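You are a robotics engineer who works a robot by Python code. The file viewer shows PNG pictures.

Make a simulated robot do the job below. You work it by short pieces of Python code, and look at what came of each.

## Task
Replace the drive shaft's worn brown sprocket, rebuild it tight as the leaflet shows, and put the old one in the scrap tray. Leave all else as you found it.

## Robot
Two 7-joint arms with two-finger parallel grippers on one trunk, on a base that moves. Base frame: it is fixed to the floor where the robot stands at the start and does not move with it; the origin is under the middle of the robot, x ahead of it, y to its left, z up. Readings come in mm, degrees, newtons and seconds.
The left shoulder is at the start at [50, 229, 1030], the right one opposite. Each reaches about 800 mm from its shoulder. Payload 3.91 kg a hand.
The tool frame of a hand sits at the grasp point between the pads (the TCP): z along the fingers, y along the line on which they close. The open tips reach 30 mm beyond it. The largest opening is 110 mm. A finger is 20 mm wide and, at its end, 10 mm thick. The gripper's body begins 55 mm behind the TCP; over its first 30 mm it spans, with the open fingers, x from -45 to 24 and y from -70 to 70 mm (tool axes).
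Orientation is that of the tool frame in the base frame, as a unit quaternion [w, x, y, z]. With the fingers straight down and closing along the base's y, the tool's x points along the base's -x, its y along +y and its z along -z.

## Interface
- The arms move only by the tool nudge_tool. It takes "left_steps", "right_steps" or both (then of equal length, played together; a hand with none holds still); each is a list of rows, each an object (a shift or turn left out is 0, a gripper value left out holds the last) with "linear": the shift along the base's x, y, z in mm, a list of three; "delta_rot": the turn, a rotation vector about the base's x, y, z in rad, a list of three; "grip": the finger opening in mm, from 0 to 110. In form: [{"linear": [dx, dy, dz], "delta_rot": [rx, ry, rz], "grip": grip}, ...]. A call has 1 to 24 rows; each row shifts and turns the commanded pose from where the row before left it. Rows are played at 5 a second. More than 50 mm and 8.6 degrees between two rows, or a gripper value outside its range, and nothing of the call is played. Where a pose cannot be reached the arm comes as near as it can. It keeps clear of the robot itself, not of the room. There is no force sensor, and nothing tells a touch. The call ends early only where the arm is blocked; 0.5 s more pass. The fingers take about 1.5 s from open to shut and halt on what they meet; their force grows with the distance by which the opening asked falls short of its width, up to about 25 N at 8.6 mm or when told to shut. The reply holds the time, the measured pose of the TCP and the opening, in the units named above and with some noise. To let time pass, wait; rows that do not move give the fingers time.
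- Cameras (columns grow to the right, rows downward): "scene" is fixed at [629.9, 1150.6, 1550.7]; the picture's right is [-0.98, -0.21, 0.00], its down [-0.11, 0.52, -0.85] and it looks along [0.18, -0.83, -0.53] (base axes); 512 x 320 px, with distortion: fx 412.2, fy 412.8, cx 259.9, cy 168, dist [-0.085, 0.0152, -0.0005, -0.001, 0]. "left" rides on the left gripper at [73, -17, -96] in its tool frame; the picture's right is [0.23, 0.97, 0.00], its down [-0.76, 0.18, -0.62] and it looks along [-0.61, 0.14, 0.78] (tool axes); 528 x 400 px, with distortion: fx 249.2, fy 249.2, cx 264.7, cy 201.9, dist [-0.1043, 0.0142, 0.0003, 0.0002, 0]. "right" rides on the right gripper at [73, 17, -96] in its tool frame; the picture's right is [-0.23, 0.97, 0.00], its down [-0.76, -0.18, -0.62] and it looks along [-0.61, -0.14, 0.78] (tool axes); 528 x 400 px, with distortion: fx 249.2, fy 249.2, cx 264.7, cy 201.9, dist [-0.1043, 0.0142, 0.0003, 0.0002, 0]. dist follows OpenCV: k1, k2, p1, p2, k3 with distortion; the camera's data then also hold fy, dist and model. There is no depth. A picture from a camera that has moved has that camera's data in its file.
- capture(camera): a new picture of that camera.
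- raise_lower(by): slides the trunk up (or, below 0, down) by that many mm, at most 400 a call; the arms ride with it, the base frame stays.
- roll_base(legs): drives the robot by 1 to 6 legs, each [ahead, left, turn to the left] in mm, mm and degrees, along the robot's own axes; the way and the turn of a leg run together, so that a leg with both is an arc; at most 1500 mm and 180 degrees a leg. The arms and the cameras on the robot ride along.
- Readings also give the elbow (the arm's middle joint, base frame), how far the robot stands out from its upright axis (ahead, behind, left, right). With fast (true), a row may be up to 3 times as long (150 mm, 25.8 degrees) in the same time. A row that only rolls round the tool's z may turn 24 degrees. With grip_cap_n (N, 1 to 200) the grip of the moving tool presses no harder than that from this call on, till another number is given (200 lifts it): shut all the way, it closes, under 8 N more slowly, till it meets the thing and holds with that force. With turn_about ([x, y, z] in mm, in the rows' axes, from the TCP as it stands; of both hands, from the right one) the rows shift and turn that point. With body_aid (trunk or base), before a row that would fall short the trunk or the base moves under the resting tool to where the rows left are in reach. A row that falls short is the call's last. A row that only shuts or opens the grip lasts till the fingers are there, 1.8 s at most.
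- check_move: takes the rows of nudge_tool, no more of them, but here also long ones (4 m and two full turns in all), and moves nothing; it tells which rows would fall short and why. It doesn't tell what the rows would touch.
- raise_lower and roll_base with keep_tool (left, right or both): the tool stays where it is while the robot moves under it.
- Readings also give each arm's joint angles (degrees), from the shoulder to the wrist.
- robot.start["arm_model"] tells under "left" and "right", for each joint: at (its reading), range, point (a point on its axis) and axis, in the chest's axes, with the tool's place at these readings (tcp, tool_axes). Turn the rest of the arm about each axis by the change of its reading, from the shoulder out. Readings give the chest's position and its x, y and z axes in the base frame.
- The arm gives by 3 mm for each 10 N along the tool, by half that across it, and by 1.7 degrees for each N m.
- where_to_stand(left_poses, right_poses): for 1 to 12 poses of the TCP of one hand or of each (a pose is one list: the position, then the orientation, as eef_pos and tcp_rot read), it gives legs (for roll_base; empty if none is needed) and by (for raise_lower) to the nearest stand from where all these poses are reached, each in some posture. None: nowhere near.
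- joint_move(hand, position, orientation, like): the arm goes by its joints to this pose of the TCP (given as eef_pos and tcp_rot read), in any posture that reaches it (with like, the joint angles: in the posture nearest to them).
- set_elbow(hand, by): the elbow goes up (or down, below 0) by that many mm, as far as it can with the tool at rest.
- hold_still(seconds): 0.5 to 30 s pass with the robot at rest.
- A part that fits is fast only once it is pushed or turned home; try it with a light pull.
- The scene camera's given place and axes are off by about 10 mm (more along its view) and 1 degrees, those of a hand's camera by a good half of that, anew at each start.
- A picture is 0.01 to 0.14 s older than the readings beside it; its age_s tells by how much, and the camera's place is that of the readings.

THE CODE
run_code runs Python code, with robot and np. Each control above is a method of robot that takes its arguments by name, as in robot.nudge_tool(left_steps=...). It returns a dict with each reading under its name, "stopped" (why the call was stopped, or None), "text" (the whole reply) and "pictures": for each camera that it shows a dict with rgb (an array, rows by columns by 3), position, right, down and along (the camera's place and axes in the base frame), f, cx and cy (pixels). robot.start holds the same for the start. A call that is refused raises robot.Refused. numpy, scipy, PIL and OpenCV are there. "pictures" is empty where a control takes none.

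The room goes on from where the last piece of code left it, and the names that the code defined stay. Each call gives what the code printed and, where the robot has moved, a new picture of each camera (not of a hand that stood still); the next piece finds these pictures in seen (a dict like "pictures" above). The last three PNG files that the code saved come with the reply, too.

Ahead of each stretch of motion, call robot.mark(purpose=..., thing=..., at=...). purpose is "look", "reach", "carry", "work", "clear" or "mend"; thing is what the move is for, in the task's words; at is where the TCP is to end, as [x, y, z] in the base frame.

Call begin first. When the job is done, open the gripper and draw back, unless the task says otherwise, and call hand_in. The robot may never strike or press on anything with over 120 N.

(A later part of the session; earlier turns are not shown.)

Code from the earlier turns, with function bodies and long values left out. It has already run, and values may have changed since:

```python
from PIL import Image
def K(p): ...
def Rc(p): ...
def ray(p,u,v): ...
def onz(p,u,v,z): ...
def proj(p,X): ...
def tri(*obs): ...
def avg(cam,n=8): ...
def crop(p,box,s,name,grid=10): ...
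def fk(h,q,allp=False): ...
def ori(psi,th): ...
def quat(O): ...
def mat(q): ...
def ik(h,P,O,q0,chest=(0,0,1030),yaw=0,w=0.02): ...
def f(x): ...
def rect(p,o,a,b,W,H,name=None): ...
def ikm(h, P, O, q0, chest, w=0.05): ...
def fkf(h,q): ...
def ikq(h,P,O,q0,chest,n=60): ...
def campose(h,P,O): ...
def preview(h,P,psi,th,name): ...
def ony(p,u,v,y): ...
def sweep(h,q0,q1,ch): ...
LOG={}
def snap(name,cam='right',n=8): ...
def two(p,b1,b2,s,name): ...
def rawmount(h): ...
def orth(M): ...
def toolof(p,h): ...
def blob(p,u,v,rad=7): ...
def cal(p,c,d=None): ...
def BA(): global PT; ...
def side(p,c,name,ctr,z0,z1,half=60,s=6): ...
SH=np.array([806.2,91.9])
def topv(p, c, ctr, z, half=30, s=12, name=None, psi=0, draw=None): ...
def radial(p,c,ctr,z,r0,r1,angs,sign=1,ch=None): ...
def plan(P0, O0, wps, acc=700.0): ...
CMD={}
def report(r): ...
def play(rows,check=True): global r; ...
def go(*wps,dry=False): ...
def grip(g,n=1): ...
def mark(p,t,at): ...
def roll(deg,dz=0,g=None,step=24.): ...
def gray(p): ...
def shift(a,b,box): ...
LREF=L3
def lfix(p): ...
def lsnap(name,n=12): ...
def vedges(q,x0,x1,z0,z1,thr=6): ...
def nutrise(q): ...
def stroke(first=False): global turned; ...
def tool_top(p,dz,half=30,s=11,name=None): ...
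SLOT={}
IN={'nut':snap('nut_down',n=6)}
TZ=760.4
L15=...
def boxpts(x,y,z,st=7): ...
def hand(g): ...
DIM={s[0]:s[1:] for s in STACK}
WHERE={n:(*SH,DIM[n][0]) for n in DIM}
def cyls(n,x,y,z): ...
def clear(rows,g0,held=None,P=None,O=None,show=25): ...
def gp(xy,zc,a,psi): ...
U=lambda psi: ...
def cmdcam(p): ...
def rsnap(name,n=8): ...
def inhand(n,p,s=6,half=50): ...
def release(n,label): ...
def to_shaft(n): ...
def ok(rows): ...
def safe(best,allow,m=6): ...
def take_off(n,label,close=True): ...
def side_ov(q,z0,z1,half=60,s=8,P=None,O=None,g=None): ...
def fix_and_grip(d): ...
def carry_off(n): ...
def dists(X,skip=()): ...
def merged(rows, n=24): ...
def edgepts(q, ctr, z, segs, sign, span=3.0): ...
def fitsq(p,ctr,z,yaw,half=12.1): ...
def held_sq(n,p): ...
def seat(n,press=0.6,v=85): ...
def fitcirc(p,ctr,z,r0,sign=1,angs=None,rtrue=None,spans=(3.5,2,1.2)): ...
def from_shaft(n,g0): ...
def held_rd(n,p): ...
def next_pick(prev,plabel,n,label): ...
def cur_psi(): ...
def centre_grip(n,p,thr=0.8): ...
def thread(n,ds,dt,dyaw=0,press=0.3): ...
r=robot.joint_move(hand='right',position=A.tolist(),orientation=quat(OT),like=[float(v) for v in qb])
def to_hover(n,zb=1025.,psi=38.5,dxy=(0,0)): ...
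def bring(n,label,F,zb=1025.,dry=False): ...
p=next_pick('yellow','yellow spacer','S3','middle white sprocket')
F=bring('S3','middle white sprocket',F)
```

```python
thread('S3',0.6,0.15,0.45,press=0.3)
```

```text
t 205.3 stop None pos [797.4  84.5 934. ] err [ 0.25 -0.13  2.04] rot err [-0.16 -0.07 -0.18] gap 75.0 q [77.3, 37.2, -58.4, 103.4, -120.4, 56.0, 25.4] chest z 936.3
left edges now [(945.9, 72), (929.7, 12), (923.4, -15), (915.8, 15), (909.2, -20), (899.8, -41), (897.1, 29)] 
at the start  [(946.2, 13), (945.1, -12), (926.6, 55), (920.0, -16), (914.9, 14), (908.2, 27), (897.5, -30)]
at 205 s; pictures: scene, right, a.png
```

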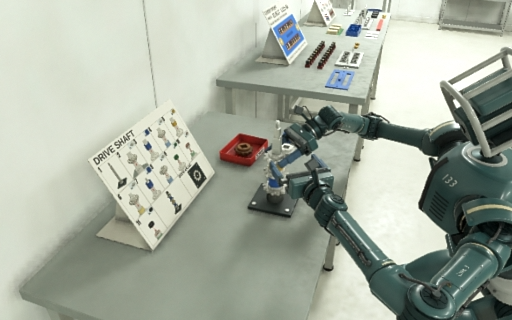

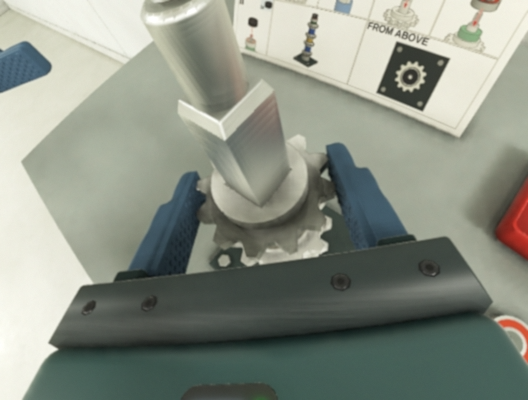

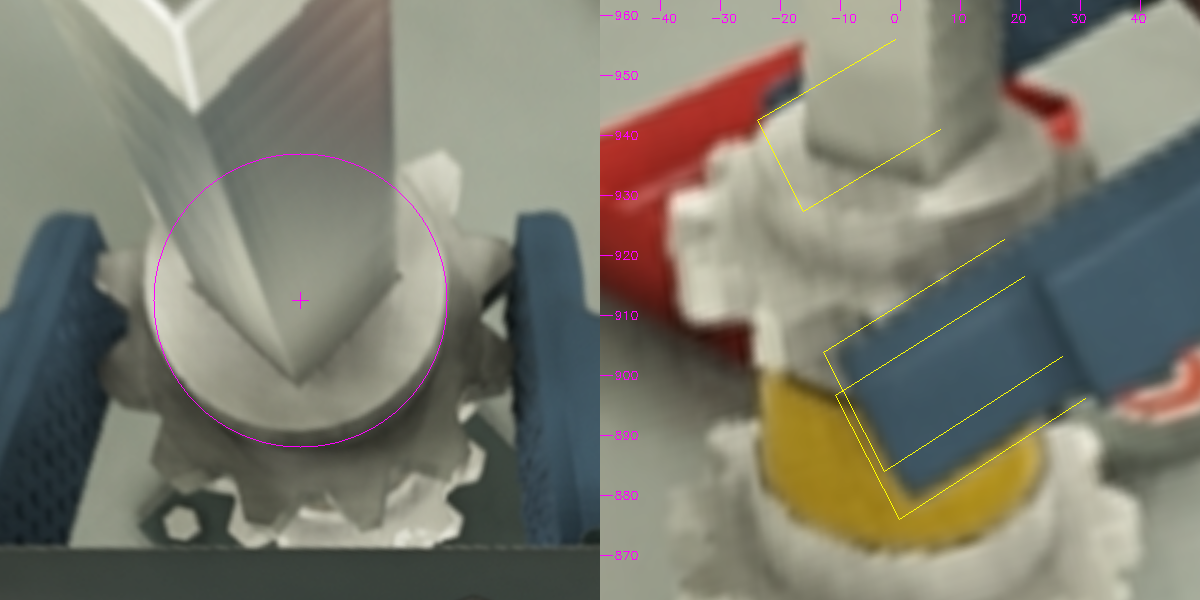

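```python
mark('work','middle white sprocket: press home',CMD['P']-[0,0,2.5])
go(dict(p=CMD['P']-[0,0,2.5],v=15))
Lh=lsnap('Lh',8);z=DIM['S3'][0]
print('left edges now',vedges(Lh,-19,-15,z-25,z+40,12),'\nat the start ',vedges(LREF,-19,-15,z-25,z+40,12))
Image.fromarray(np.hstack([side(Lh,'left',None,SH,860,960,half=45,s=6),side(LREF,'left',None,SH,860,960,half=45,s=6)])).save('a.png')
```

```text
t 205.9 stop None pos [797.6  84.4 930.1] err [ 0.45 -0.23  0.64] rot err [-0.11 -0.05 -0.28] gap 75.0 q [76.9, 37.3, -58.5, 103.5, -120.8, 55.8, 25.6] chest z 936.3
left edges now [(946.9, -19), (945.3, -15), (943.0, 56), (920.5, -16), (919.1, -18), (915.3, 17), (906.4, -23), (896.6, -27)] 
at the start  [(946.2, 13), (945.1, -12), (926.6, 55), (920.0, -16), (914.9, 14), (908.2, 27), (897.5, -30)]
at 206 s; pictures: scene, a.png
```

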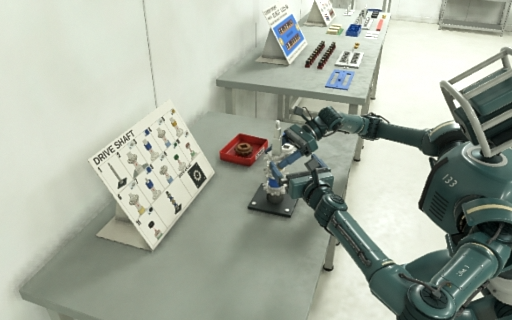

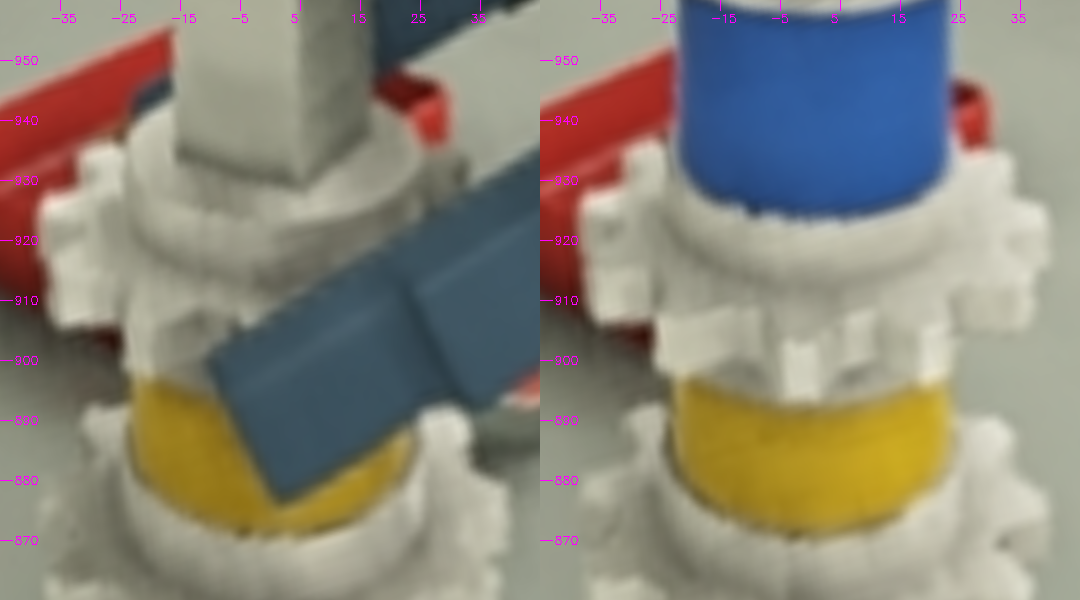

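```python
p=next_pick('S3','middle white sprocket','blue2','upper blue spacer')
F=centre_grip('blue2',p,thr=1.3)
F=bring('blue2','upper blue spacer',F)
```

```text
15 rows; clearances {'yellow': (24.5, 0), 'S3': (7.9, 1), 'blue2': (7.2, 13), 'S4': (22.5, 14), 'bench': (5.6, 14)}
t 206.8 stop None pos [797.8  85.3 930.3] err [0.65 0.67 0.84] rot err [-0.16 -0.07 -0.18] gap 94.2 q [76.9, 37.1, -58.6, 103.6, -121.0, 55.9, 25.8] chest z 936.2
t 210.4 stop None pos [ 809.3 -327.8  788.1] err [-0.92 -0.44 -0.07] rot err [-0.18 -0.21  0.03] gap 60.1 q [52.8, 77.2, -56.9, 88.1, -98.1, 22.2, 0.4] chest z 935.9
in hand: s 1.74 t 0.14 top dz -0.3 rms 0.05
in hand: s 1.74 t 0.14 top dz -0.3 rms 0.05
t 211.6 stop None pos [ 810.9 -327.7  788.9] err [-1.06 -0.5   1.03] rot err [-0.14 -0.2   0.19] gap 44.8 q [53.0, 76.7, -56.8, 87.5, -97.7, 22.4, -0.3] chest z 935.9
in hand: s -0.82 t 0.17 top dz -0.3 rms 0.08
17 rows; clearances {'shaft': (15.5, 16), 'bench': (8.6, 0), 'load-shaft': (12.9, 16), 'load-bench': (3.3, 0)}
t 215.4 stop None pos [ 792.4   80.3 1053.3] err [-0.48 -0.79  0.53] rot err [-0.01  0.05  0.05] gap 44.8 q [93.5, 33.0, -56.2, 94.1, -108.7, 66.0, 22.8] chest z 933.2
in hand: s -0.82 t 0.17 top dz -0.3 rms 0.1
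bore centre - shaft: s 0.0 t 0.0
at 215 s; pictures: scene, right, a.png, b.png
```

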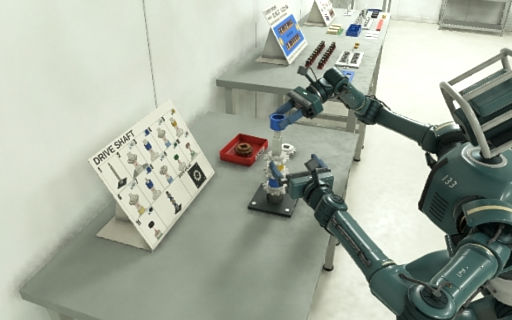

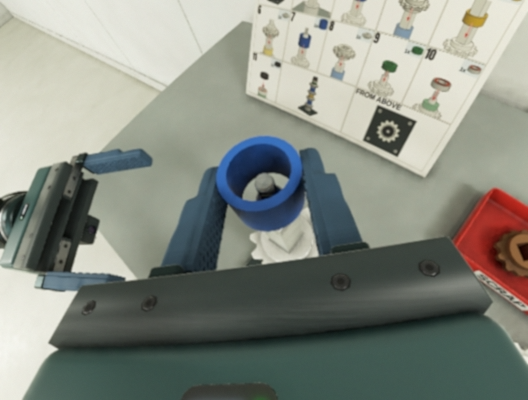

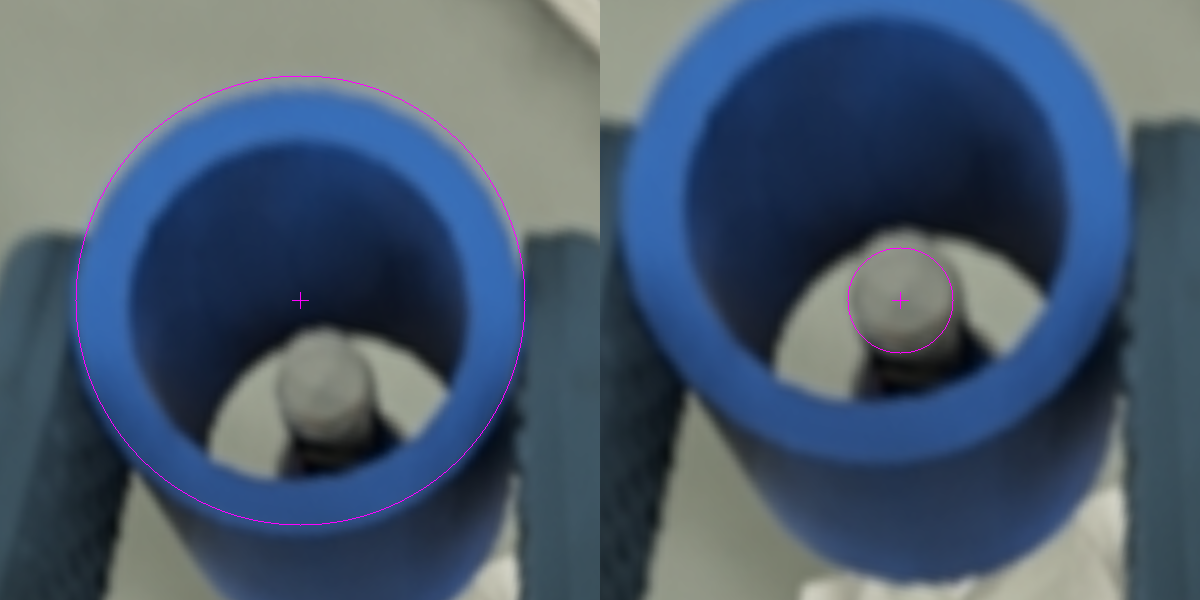

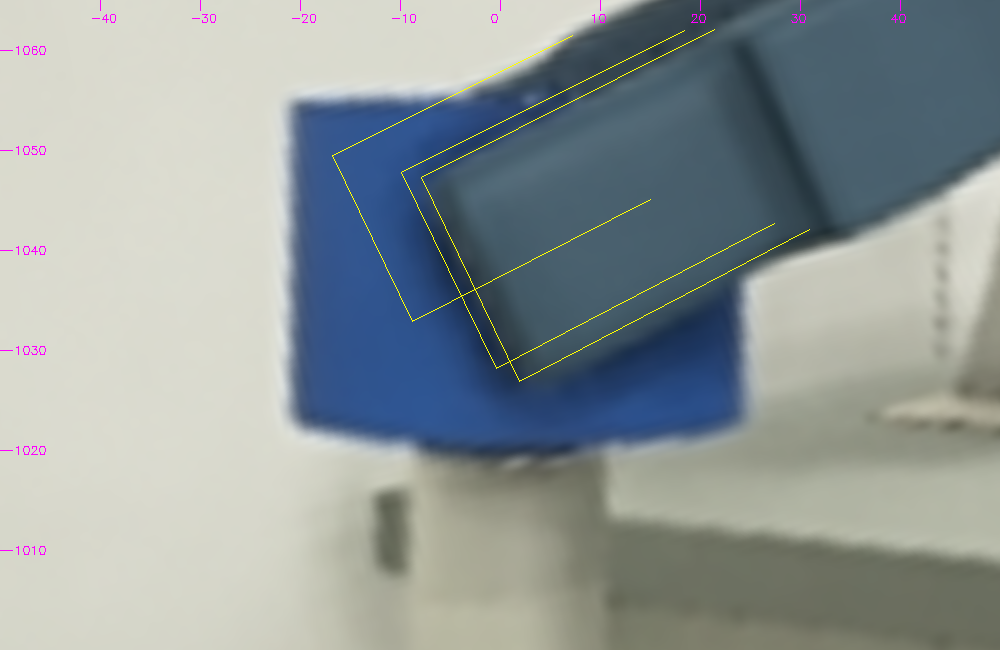

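```python
thread('blue2',1.0,0,press=0.3)
```

```text
t 217.5 stop None pos [792.2  81.  964.1] err [-1.46 -0.71  1.13] rot err [-0.11 -0.09 -0.18] gap 44.8 q [82.6, 37.3, -58.9, 102.7, -117.0, 58.5, 26.4] chest z 933.3
left edges now [(974.2, 12), (971.1, -31), (968.1, -16), (926.6, 58), (919.2, -16), (913.6, 13)] 
at the start  [(975.0, 17), (966.5, -57), (960.5, -59), (926.6, 55), (920.1, -16), (914.9, 14)]
at 218 s; pictures: scene, right, a.png
```

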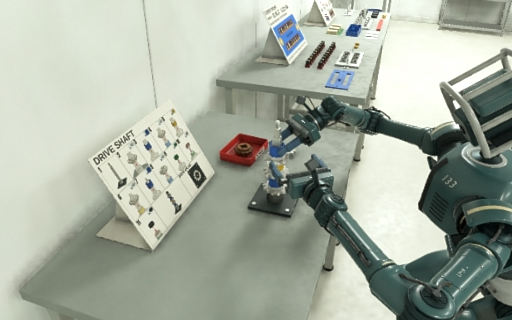

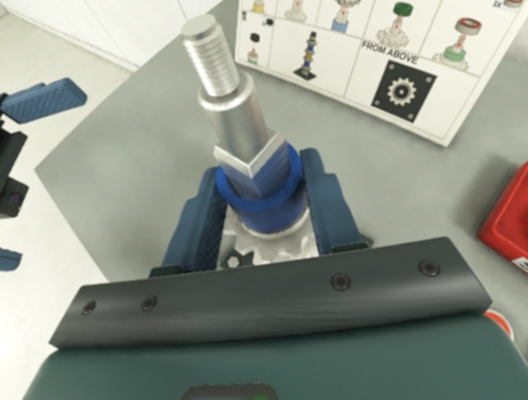

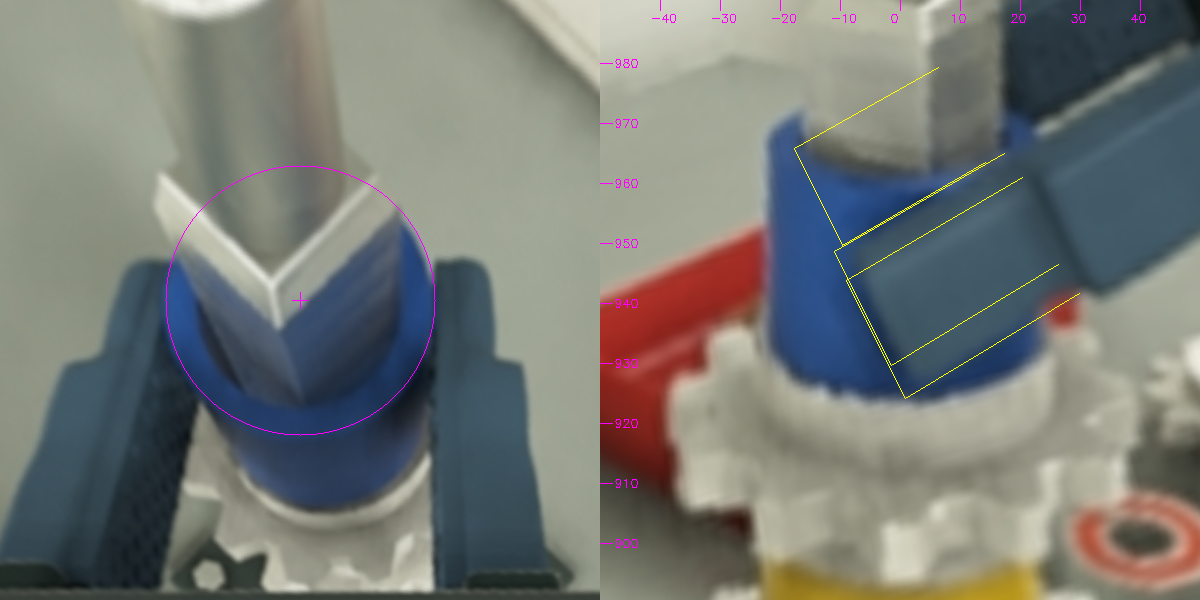

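```python
p=next_pick('blue2','upper blue spacer','S4','top white sprocket')
F=centre_grip('S4',p,thr=1.5)
F=bring('S4','top white sprocket',F)
```

```text
14 rows; clearances {'S3': (8.2, 0), 'blue2': (7.3, 0), 'S4': (8.0, 13), 'shaft': (13.3, 0), 'bench': (2.6, 13)}
t 218.1 stop None pos [792.8  80.4 962.2] err [-0.86 -1.31 -0.77] rot err [-0.02 -0.16 -0.29] gap 60.0 q [82.4, 37.4, -58.9, 102.8, -117.2, 58.3, 26.5] chest z 933.2
t 221.3 stop None pos [ 812.5 -228.1  786.7] err [-1.02  0.62  1.54] rot err [-0.01  0.22 -0.01] gap 94.0 q [48.4, 66.1, -44.6, 81.1, -63.7, 41.9, -48.9] chest z 935.6
in hand: s 0.66 t -0.51 top dz -0.1 yaw rel 0.2 rms 0.08
in hand: s 0.66 t -0.51 top dz -0.1 yaw rel 0.2 rms 0.08
t 222.5 stop None pos [ 812.5 -228.1  787. ] err [-1.02  0.62  1.84] rot err [-0.01  0.22 -0.01] gap 75.3 q [48.5, 66.1, -44.6, 81.2, -63.8, 41.9, -48.8] chest z 935.6
in hand: s 0.72 t 0.21 top dz -0.5 yaw rel 0.07 rms 0.08
16 rows; clearances {'bench': (5.7, 0), 'load-shaft': (14.8, 15), 'load-bench': (3.1, 0)}
t 226.0 stop None pos [ 794.8   84.5 1064. ] err [-2.52 -0.08 14.24] rot err [ 0.92 -1.54  0.23] gap 0.0 q [96.5, 33.8, -60.1, 93.2, -107.2, 62.0, 23.3] chest z 934.7
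in hand: s -5.17 t -3.67 top dz 9.6 yaw rel 24.69 rms 1.63
bore centre - shaft: s -5.892586010547399 t -3.8739424503083852
at 226 s; pictures: scene, right, a.png, b.png
```

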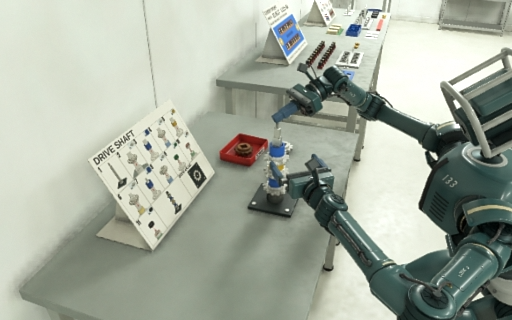

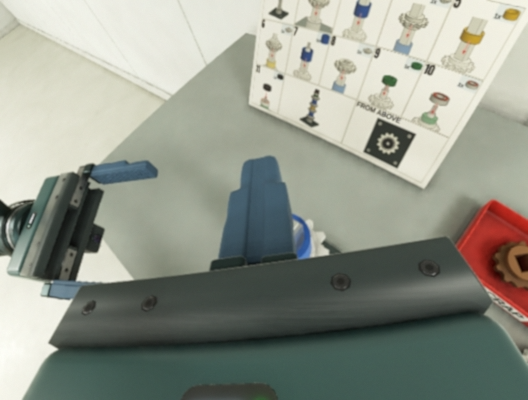

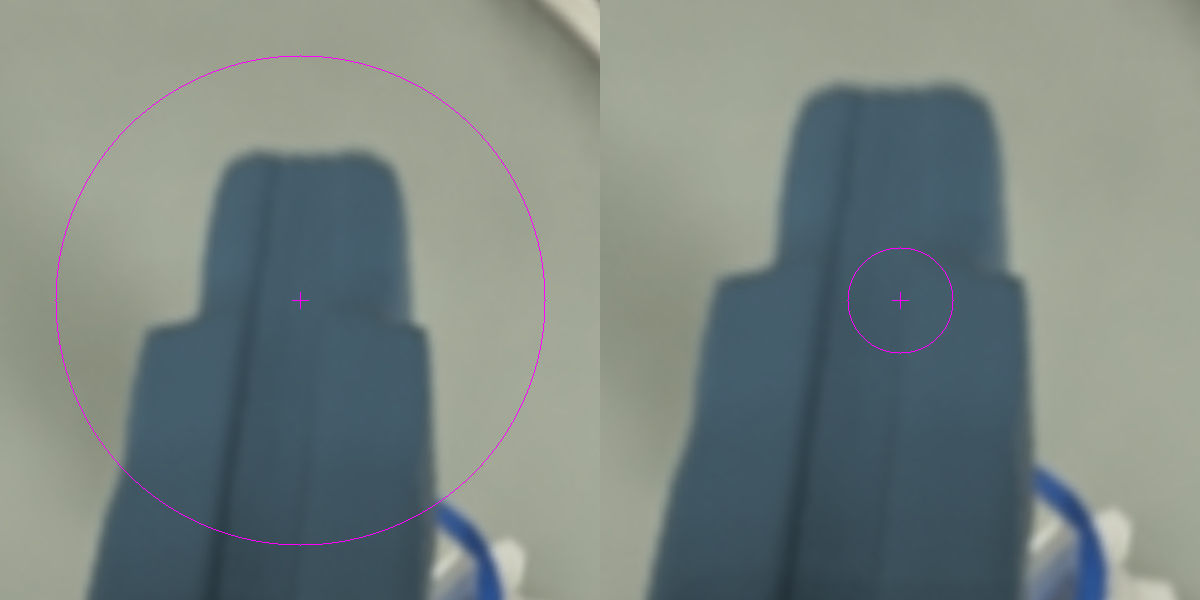

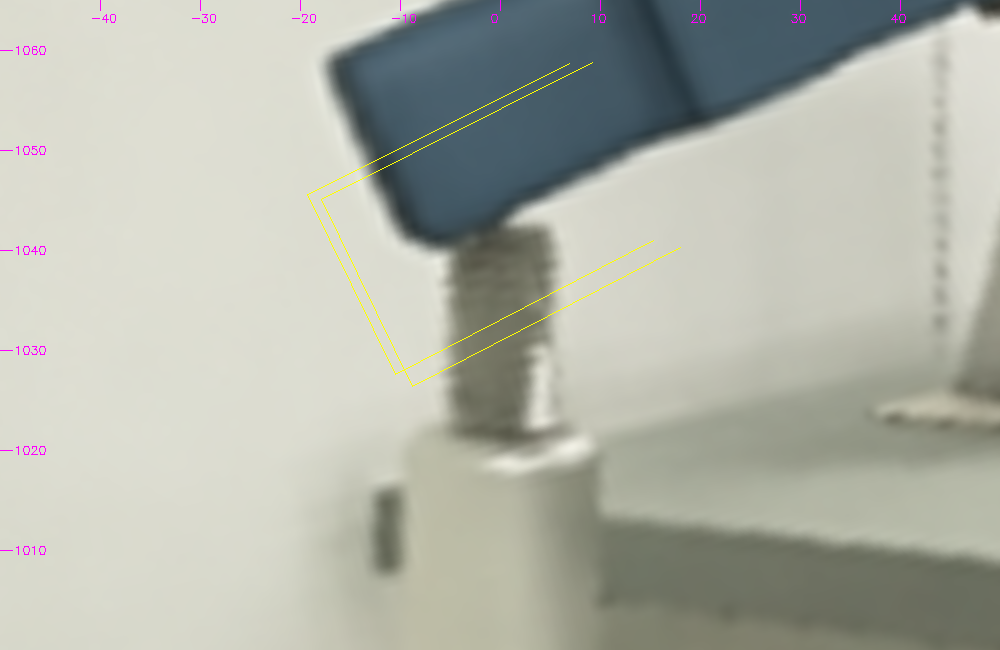

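```python
mark('mend','top white sprocket',CMD['P']+[0,0,45])
go(dict(p=CMD['P']+[0,0,45],v=100,g=94))
S5=avg('scene',12);Lm=snap('Lm','left',8);Rm=rsnap('Rm',8)
crop(S5,(200,95,380,225),6,'a.png');crop(Lm,(150,20,450,280),4,'b.png',20)
print(shift(LREF,Lm,(10,30,160,125)),shift(LREF,Lm,(168,232,205,252)))
```

```text
t 227.1 stop None pos [ 795.7   85.2 1096.7] err [-1.62  0.62  1.94] rot err [ 0.1  -0.08  0.04] gap 67.5 q [101.1, 30.9, -59.0, 87.2, -103.5, 66.5, 20.7] chest z 933.0
([-0.10000000149011612, 0.8399999737739563], 0.994) ([0.3199999928474426, 0.6499999761581421], 0.993)
at 227 s; pictures: scene, right, a.png, b.png
```

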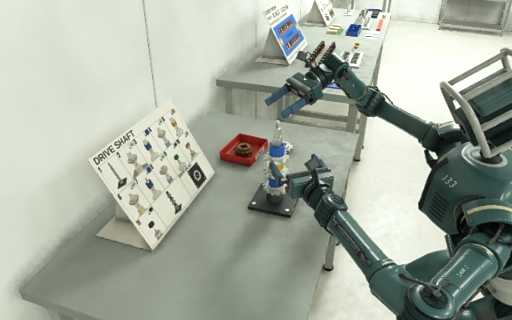

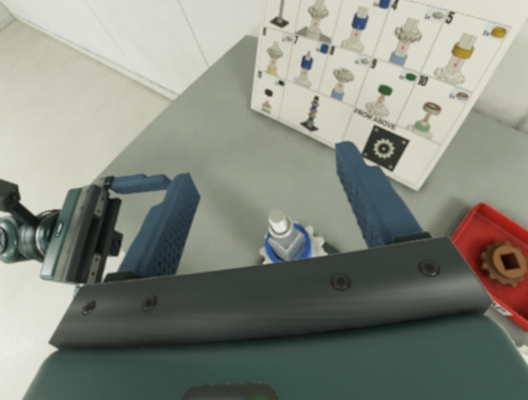

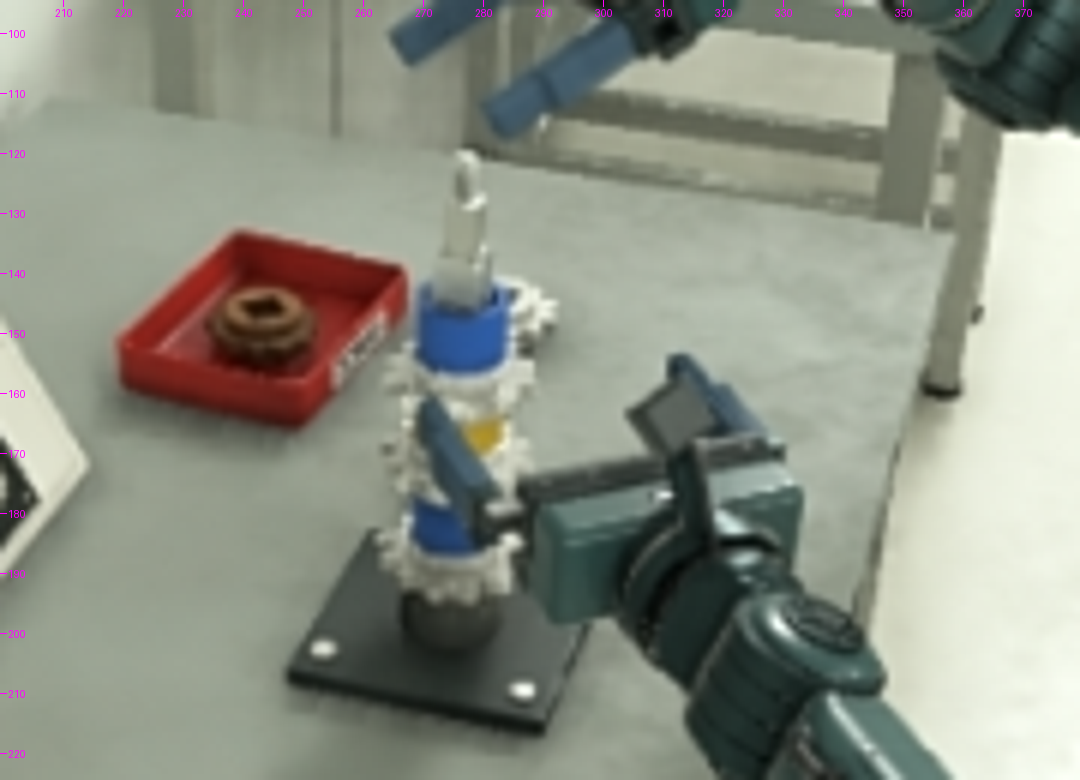

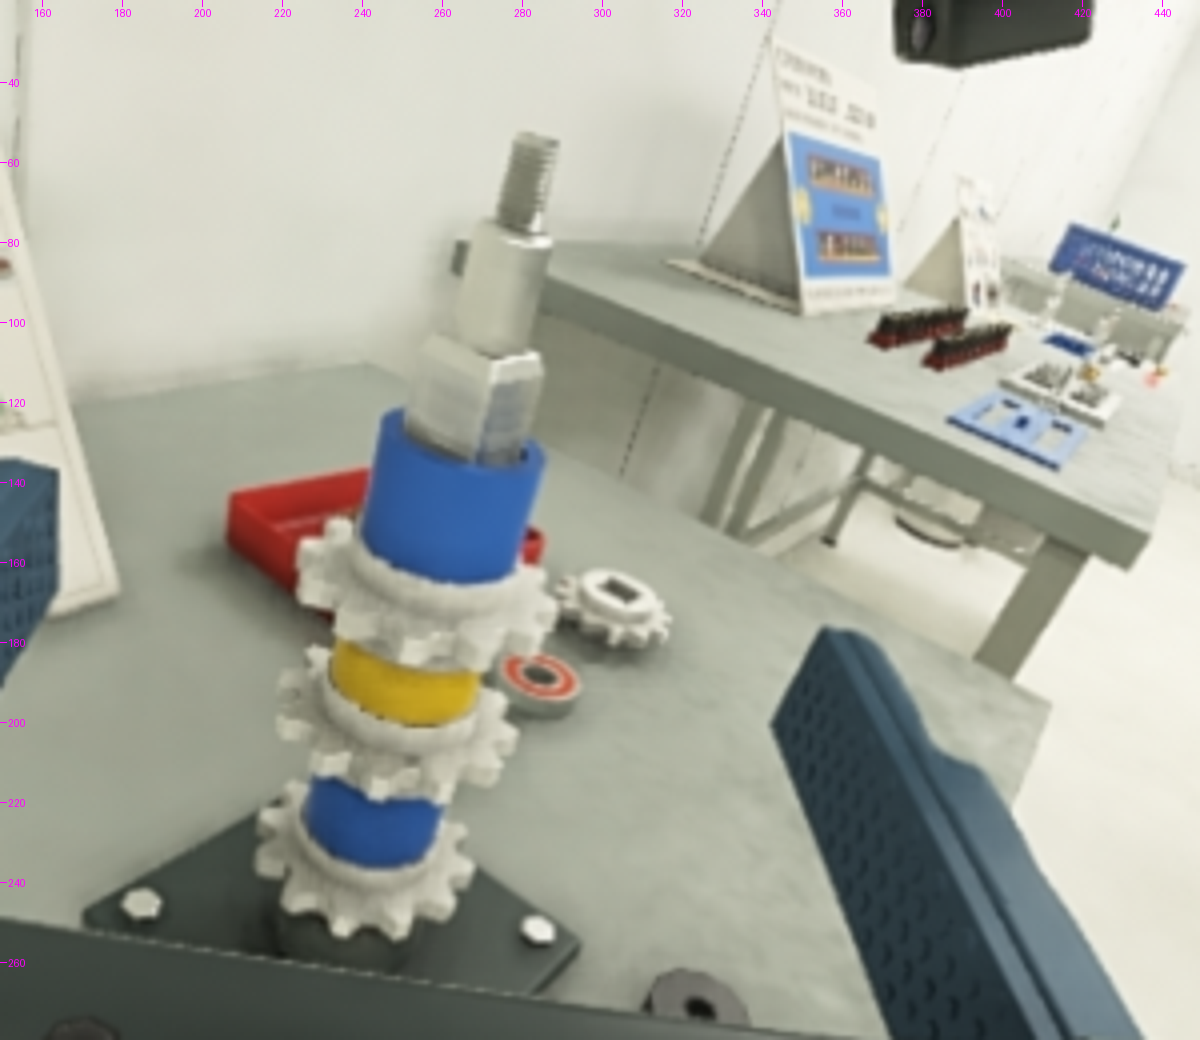

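```python
Lf=lfix(Lm);X=onz(cal(Lf,'left'),304.6,166.6,TZ+27.8);print('S4',X,'bearing',onz(cal(Lf,'left'),284.3,188.3,TZ+14.2))
Image.fromarray(np.hstack([topv(Lf,'left',X,TZ+27.8,half=50,s=6),topv(lfix(LOG['Lq']),'left',np.array([822,-222.]),TZ+27.8,half=50,s=6)])).save('a.png')
for cz in(935,1040,1100):
  for th in(90,70,55):
    O=ori(30,th);print(cz,th,*ikq('right',np.r_[X[:2],775]-20*O[:,2],O,[80,30,-90,50,-85,60,0],np.array([216.5,149,cz])),'| shaft',*ikq('right',np.r_[SH,1085]-20*O[:,2],ori(38.5,th),[110,10,-100,50,-70,90,0],np.array([216.5,149,cz]))[1:3])
```

```text
S4 [ 840.03 -242.96  788.2 ] bearing [ 835.82 -127.29  774.6 ]
935 90 [  97.86   30.91 -100.5    31.18  -81.01   92.43  -30.15] 0.0 23 [ 540.47 -222.41  969.09] | shaft 57.1 0
935 70 [ 93.83  50.34 -89.33  59.31 -82.47  75.69 -21.63] 0.0 39 [ 479.24 -305.91  949.44] | shaft 0.0 13
935 55 [ 86.11  60.12 -81.52  71.05 -80.99  61.32 -22.11] 0.0 54 [ 437.89 -338.95  926.28] | shaft 0.0 33
1040 90 [ 85.94  30.87 -95.23  30.78 -85.48  83.26 -30.19] 0.0 29 [ 541.97 -222.   1018.6 ] | shaft 9.8 0
1040 70 [ 80.94  49.59 -87.02  58.06 -84.96  65.06 -23.69] 0.0 50 [ 480.13 -303.1  1006.96] | shaft 0.0 29
1040 55 [ 73.53  58.24 -81.33  68.1  -80.78  49.52 -26.92] 0.0 65 [ 439.91 -333.21  991.85] | shaft 0.0 43
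1100 90 [ 79.03  25.79 -92.    20.8  -87.16  78.36 -35.1 ] 0.0 19 [ 548.92 -196.9  1044.52] | shaft 0.0 13
1100 70 [ 74.16  46.79 -86.12  53.23 -84.98  59.21 -26.89] 0.0 51 [ 485.02 -292.31 1039.36] | shaft 0.0 35
1100 55 [ 66.76  54.92 -80.76  62.76 -78.98  43.71 -32.03] 0.0 61 [ 446.3  -322.36 1026.26] | shaft 0.0 48
at 227 s; pictures: a.png
```

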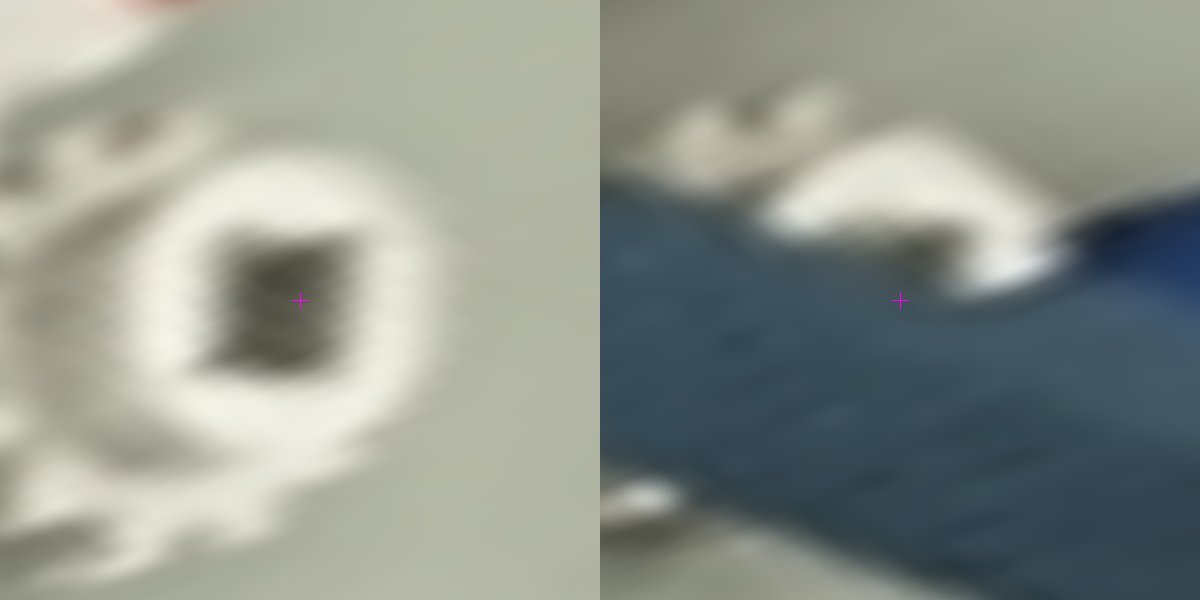

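```python
WHERE['S4']=(839,-241,TZ)
mark('mend','top white sprocket',[839,-241,793])
r=robot.raise_lower(by=1100-r['chest position'][2],keep_tool='both');report(r);print(r['left_eef_pos'],r['left_joint angles'])
wps=[dict(p=[820,-150,1085],o=ori(40,60),r=100,g=96,v=245),dict(p=[839,-241,870],o=ori(43,90),v=245,r=30),dict(p=[839,-241,822],v=150)]
rows,_,_=plan(CMD['P'],CMD['O'],wps);safe(clear(rows,90),());ok(rows+[{'linear':[0,0,-29]}]);play(rows)
p=rsnap('x',8);F=fitsq(p,(839,-241),TZ+27.8,-2);print(F)
topv(p,'right',F['c'],TZ+27.8,half=50,s=7,psi=F['yaw']+45,draw=[24.5,17.1],name='a.png');
```

```text
t 230.4 stop None pos [ 795.7   85.  1096.2] err [-1.62  0.42  1.44] rot err [0.04 0.07 0.03] gap 94.1 q [81.8, 39.5, -65.2, 103.9, -119.5, 52.1, 29.2] chest z 1103.0
[728.8, 235.0, 988.1] [48.8, 53.3, -61.3, 110.0, 154.8, -8.1, 91.5]
13 rows; clearances {'S4': (16.3, 12)}
t 233.4 stop None pos [ 838.2 -242.1  823.2] err [-0.8 -1.1  1.2] rot err [ 0.17  0.19 -0.08] gap 96.3 q [78.4, 29.5, -79.3, 28.8, -98.9, 83.7, -44.1] chest z 1103.1
{'c': array([ 839.35, -239.53]), 'yaw': np.float64(-5.33), 'half': np.float64(11.97), 'X': array([ 838.6, -239.9,  786.8]), 'rms': 0.07}
at 233 s; pictures: scene, right, a.png
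```

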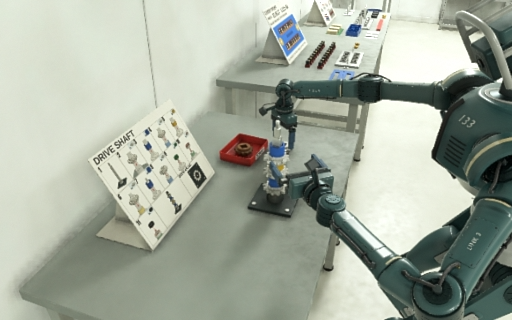

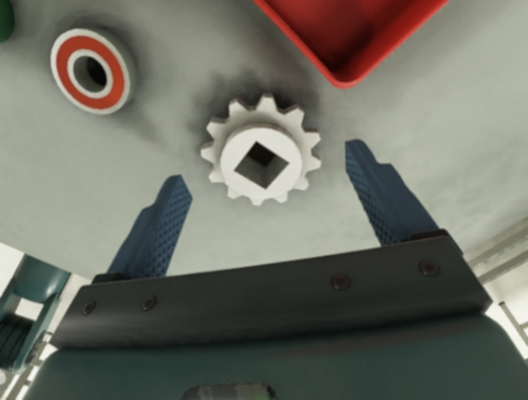

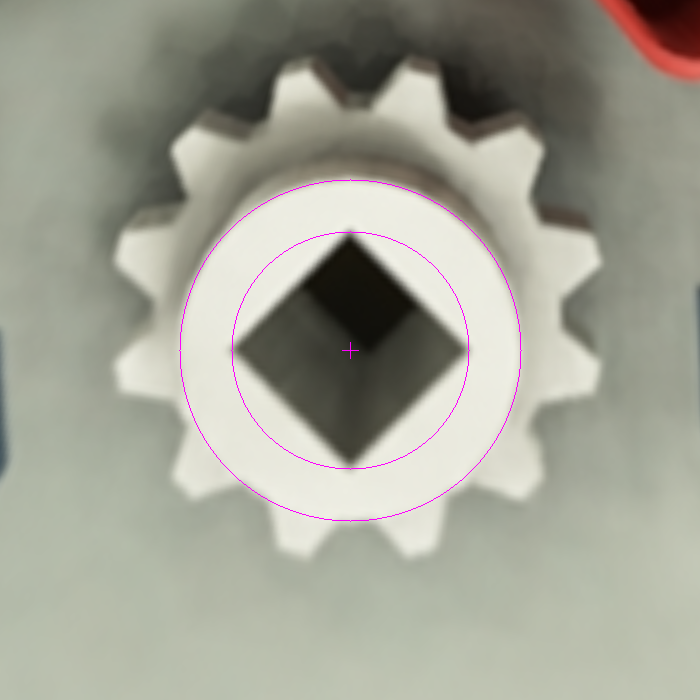

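```python
psi=F['yaw']+44.8;T=np.r_[F['X'][:2],F['X'][2]-27.8+32.6]
rows,_,_=plan(CMD['P'],CMD['O'],[dict(p=T,o=ori(psi,90),v=70)]);play(rows+[{'grip':64.}])
def held_top(p):
    ps=cur_psi();F=fitsq(p,CMD['P'][:2],CMD['P'][2]-4.8,ps-44.8);d=F['X']-CMD['P'];F['s']=d@U(ps);F['t']=d@U(ps+90);F['dz']=d[2];F['rel']=F['yaw']-ps
    print('in hand s',round(F['s'],2),'t',round(F['t'],2),'top',round(d[2],2),'yaw rel',round(F['rel'],2),F['rms']);return F
p=rsnap('x',8);F=held_top(p);Image.fromarray(tool_top(p,-4.8,half=50,s=6)).save('a.png')
```

```text
t 235.1 stop None pos [ 837.8 -241.4  793.8] err [-0.8 -1.5  2.2] rot err [-0.04  0.11  0.05] gap 75.3 q [76.0, 26.7, -79.4, 23.5, -98.9, 80.3, -43.1] chest z 1103.0
in hand s 0.83 t 0.22 top -4.7 yaw rel -44.96 0.07
at 235 s; pictures: scene, right, a.png
```

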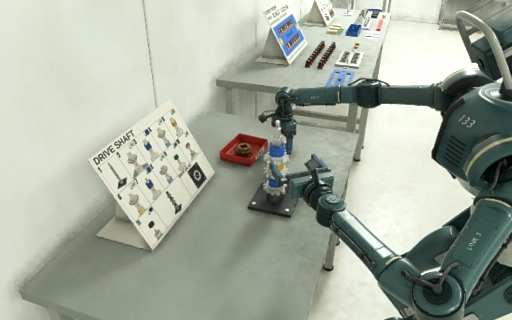

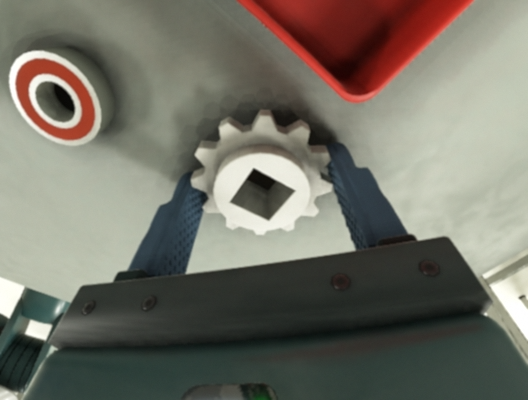

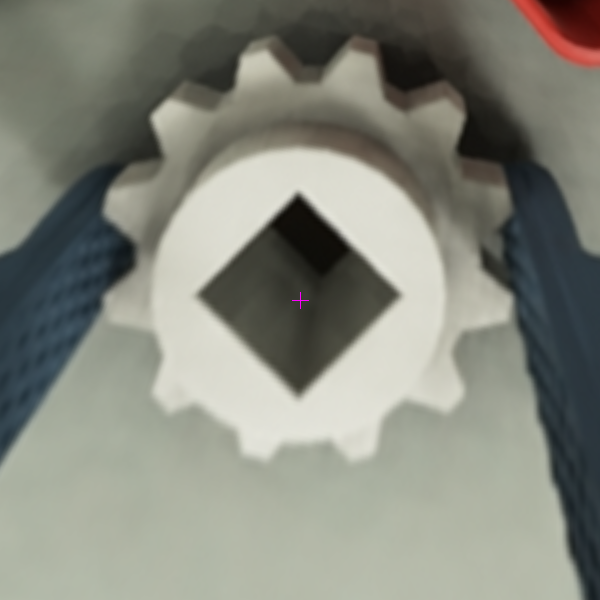

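```python
WHERE['S4']=(*F['X'][:2],CMD['P'][2]-32.5)
psi=-6.3-F['rel'];c=SH-(F['s']*U(psi)+F['t']*U(psi+90))[:2];st=CMD['P'].copy()
wps=[dict(p=st+[0,0,60],v=110,r=25),dict(p=[822,-45,1104],v=200,r=60),dict(p=[*c,1101],o=ori(psi,90),v=200,r=18),dict(p=[*c,1025+32.5],v=70)]
rows,_,_=plan(CMD['P'],CMD['O'],wps);safe(clear(rows,75.3,held=('S4',WHERE['S4'])),('bench','load-bench'));ok(rows+[{'linear':[0,0,-29]}]*2)
mark('carry','top white sprocket',[*SH,1000]);play(rows);WHERE['S4']=None
p=rsnap('x',8);Lh=lsnap('Lh',10);F=held_top(p);print('bore - shaft',F['X'][:2]-SH,F['yaw'])
Image.fromarray(np.hstack([topv(p,'right',SH,CMD['P'][2]-4.7,half=30,s=10,psi=38.5),topv(p,'right',SH,1042.7,half=30,s=10,psi=38.5,draw=[5.3])])).save('a.png')
side(Lh,'left','b.png',SH,1000,1065,half=50,s=10);
```

```text
19 rows; clearances {'bench': (4.4, 0), 'load-shaft': (14.8, 18), 'load-bench': (1.9, 0), 'load-tray': (24.7, 0)}
t 239.4 stop None pos [ 805.9   89.4 1058.4] err [ 0.21 -1.81  0.9 ] rot err [ 0.    0.   -0.23] gap 75.3 q [100.2, 3.0, -76.5, 41.9, -93.5, 107.0, 1.1] chest z 1103.0
in hand s 0.91 t 0.16 top -4.7 yaw rel -45.08 0.12
bore - shaft [0.1 0. ] -6.42
at 239 s; pictures: scene, right, a.png, b.png
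```

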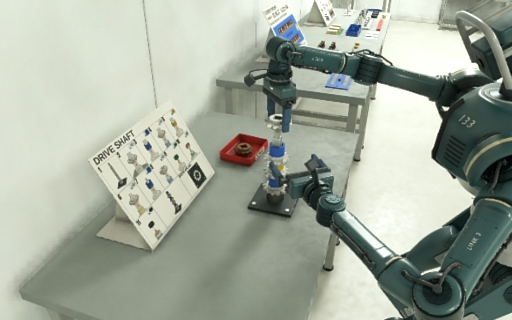

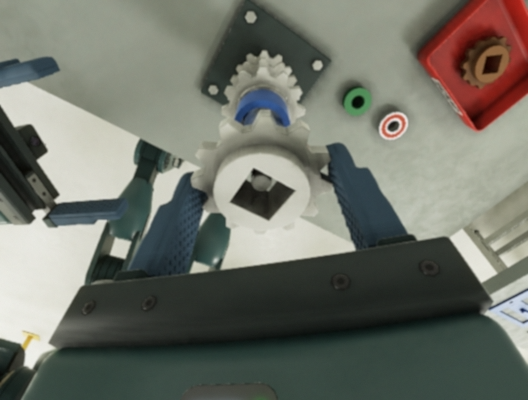

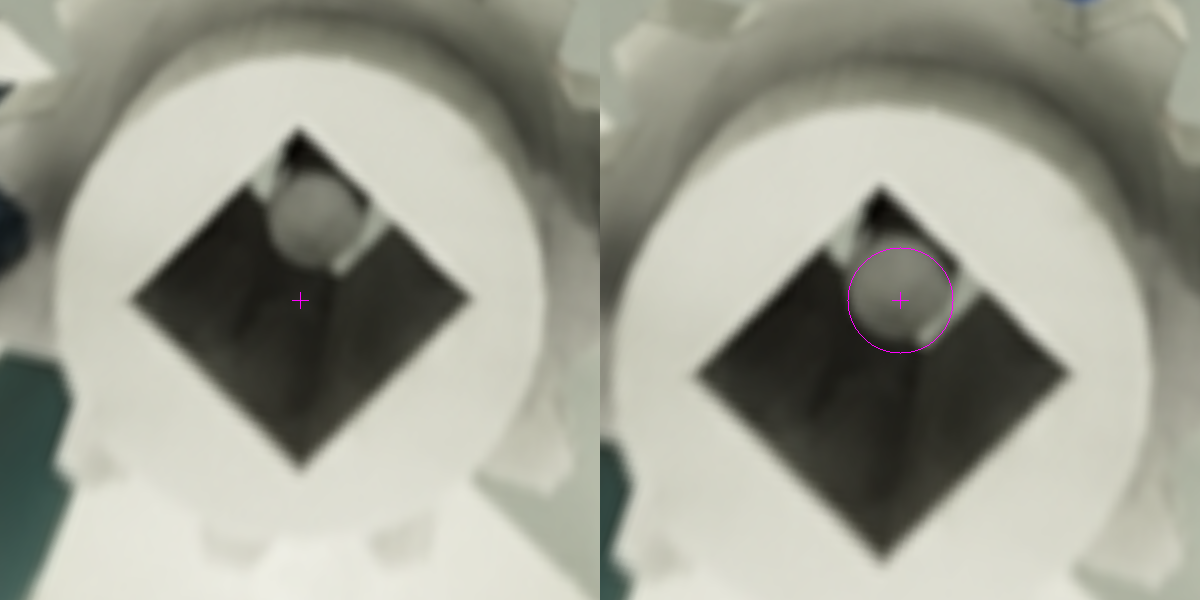

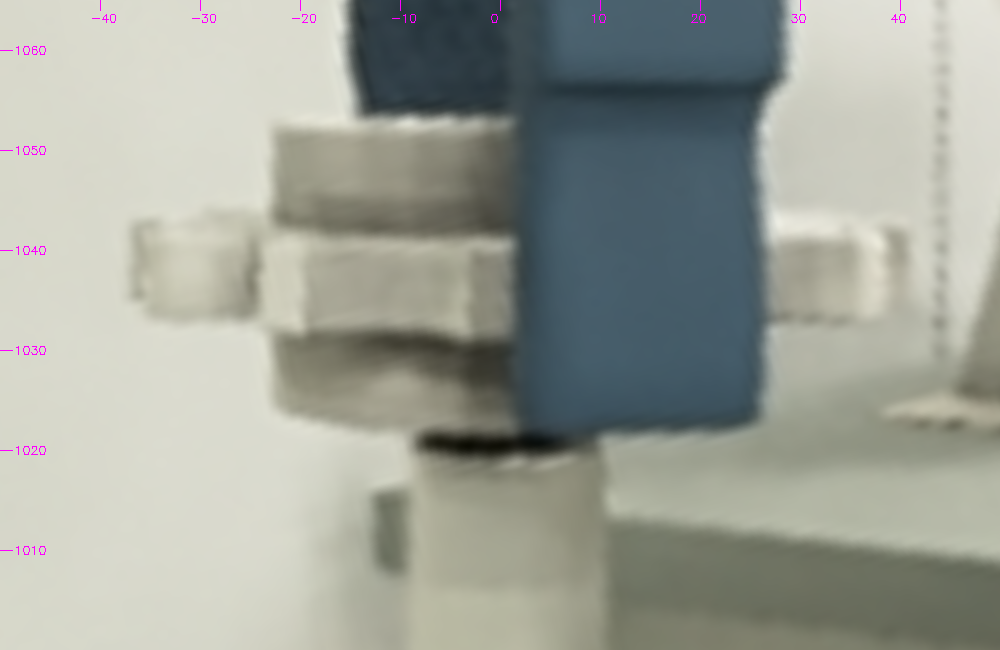

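```python
P=CMD['P']+1.0*U(38.5)
go(dict(p=P+[0,0,-24],v=70),dict(p=[P[0],P[1],999.2],v=33))
p=rsnap('x',6);Lh=lsnap('Lh',10)
print(vedges(Lh,-19,-15,950,1005,12),'\n',vedges(L15,-19,-15,950,1005,12))
Image.fromarray(np.hstack([side(Lh,'left',None,SH,940,1060,half=45,s=6),side(L15,'left',None,SH,940,1060,half=45,s=6)])).save('a.png')
```

```text
t 241.4 stop None pos [ 806.4   90.4 1000.8] err [-0.07 -1.43  1.6 ] rot err [ 0.    0.   -0.23] gap 75.3 q [94.3, 5.9, -78.2, 48.4, -94.9, 102.1, 3.9] chest z 1103.0
[(1002.7, 12), (999.4, 13), (990.2, -24), (984.7, -19), (982.5, -12), (979.4, 23), (967.1, -37), (963.5, 12), (960.7, -54)] 
 [(999.2, 17), (995.4, -20), (990.6, -31), (984.9, -20), (979.5, 33), (976.1, 15), (966.8, -61), (963.2, 16), (960.7, -56)]
at 241 s; pictures: scene, right, a.png
```

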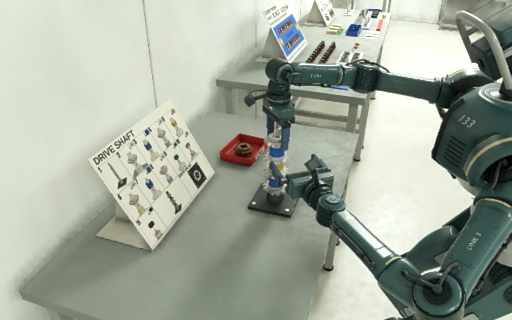

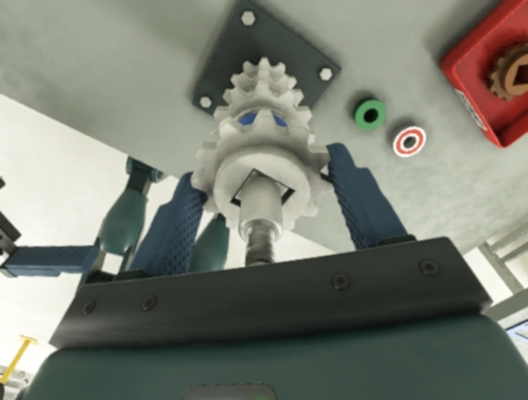

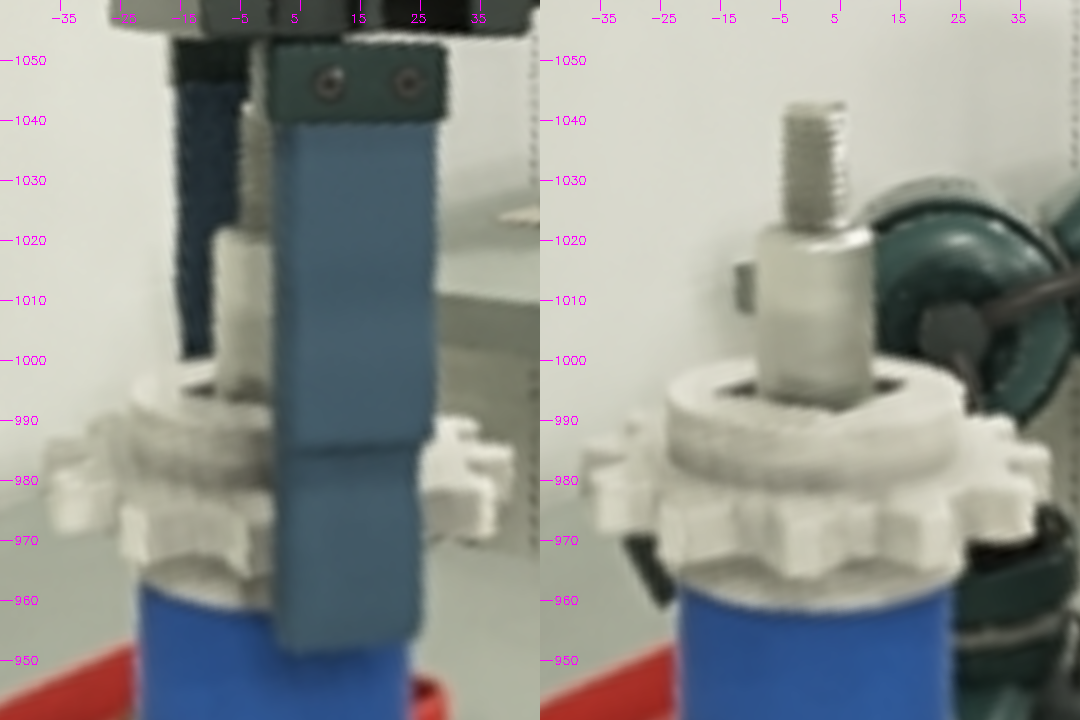

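```python
WHERE['S4']=(*SH,967.3)
def top_rd(n,p,r0,dz=-18.1):
    ps=cur_psi();F=fitcirc(p,CMD['P'][:2],CMD['P'][2]+dz,r0);d=F['X']-CMD['P'];F['s']=d@U(ps);F['t']=d@U(ps+90);F['dz']=d[2]
    print(n,'in hand s',round(F['s'],2),'t',round(F['t'],2),'top',round(d[2],2),'r',F['r'],F['rms']);return F
def asat(p,P,O):
    t,M=rawmount('right');q=dict(p);q['position']=P+O@t;q['right'],q['down'],q['along']=(O@M).T;return q
for n,k,P,O,dz in(('green','green_free',*SLOT['green'],-17.8),('bearing','bearing_free',*SLOT['bearing'],-17.8)):
    print(n,P,fitcirc(asat(IN[k],P,O),P[:2],P[2]+dz,10.))
T=np.array([838,-52,792.])
wps=[dict(p=[*CMD['P'][:2],1092],v=170,r=16),dict(p=[838,-52,1092],o=ori(20,90),r=50,g=54),dict(p=T+[0,0,15],o=ori(8.5,90),v=245),dict(p=T,v=60)]
rows,_,_=plan(CMD['P'],CMD['O'],wps);safe(clear(rows,92),('bench',));ok(rows)
mark('clear','top white sprocket',[*SH,1092]);grip(92)
mark('reach','green spacer',T);play(rows)
p=rsnap('x',8);F=top_rd('green',p,10.);Image.fromarray(tool_top(p,-18,s=10)).save('a.png')
```

```text
green [838.  -52.  792.3] {'c': array([837.95, -51.78]), 'r': 10.06, 'X': array([838.4, -51.8, 775.1]), 'rms': 0.09}
bearing [ 834.  -128.   792.2] {'c': array([ 833.48, -128.81]), 'r': 9.89, 'X': array([ 833.1, -129.6,  773.1]), 'rms': 0.01}
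14 rows; clearances {'blue2': (23.9, 0), 'S4': (6.8, 0), 'green': (6.5, 12), 'bearing': (13.9, 12), 'shaft': (14.6, 0), 'bench': (1.6, 13)}
t 241.9 stop None pos [ 806.4   90.3 1000.7] err [-0.07 -1.53  1.5 ] rot err [ 0.    0.   -0.23] gap 92.1 q [94.3, 5.9, -78.2, 48.4, -94.9, 102.1, 3.9] chest z 1103.0
t 245.1 stop None pos [837.2 -53.8 793.4] err [-0.8 -1.8  1.4] rot err [-0.11 -0.01  0.22] gap 54.5 q [75.9, 17.9, -83.4, 42.0, -100.8, 81.6, 15.4] chest z 1103.0
green in hand s 1.63 t 2.08 top -18.6 r 9.95 0.01
at 245 s; pictures: scene, right, a.png
```

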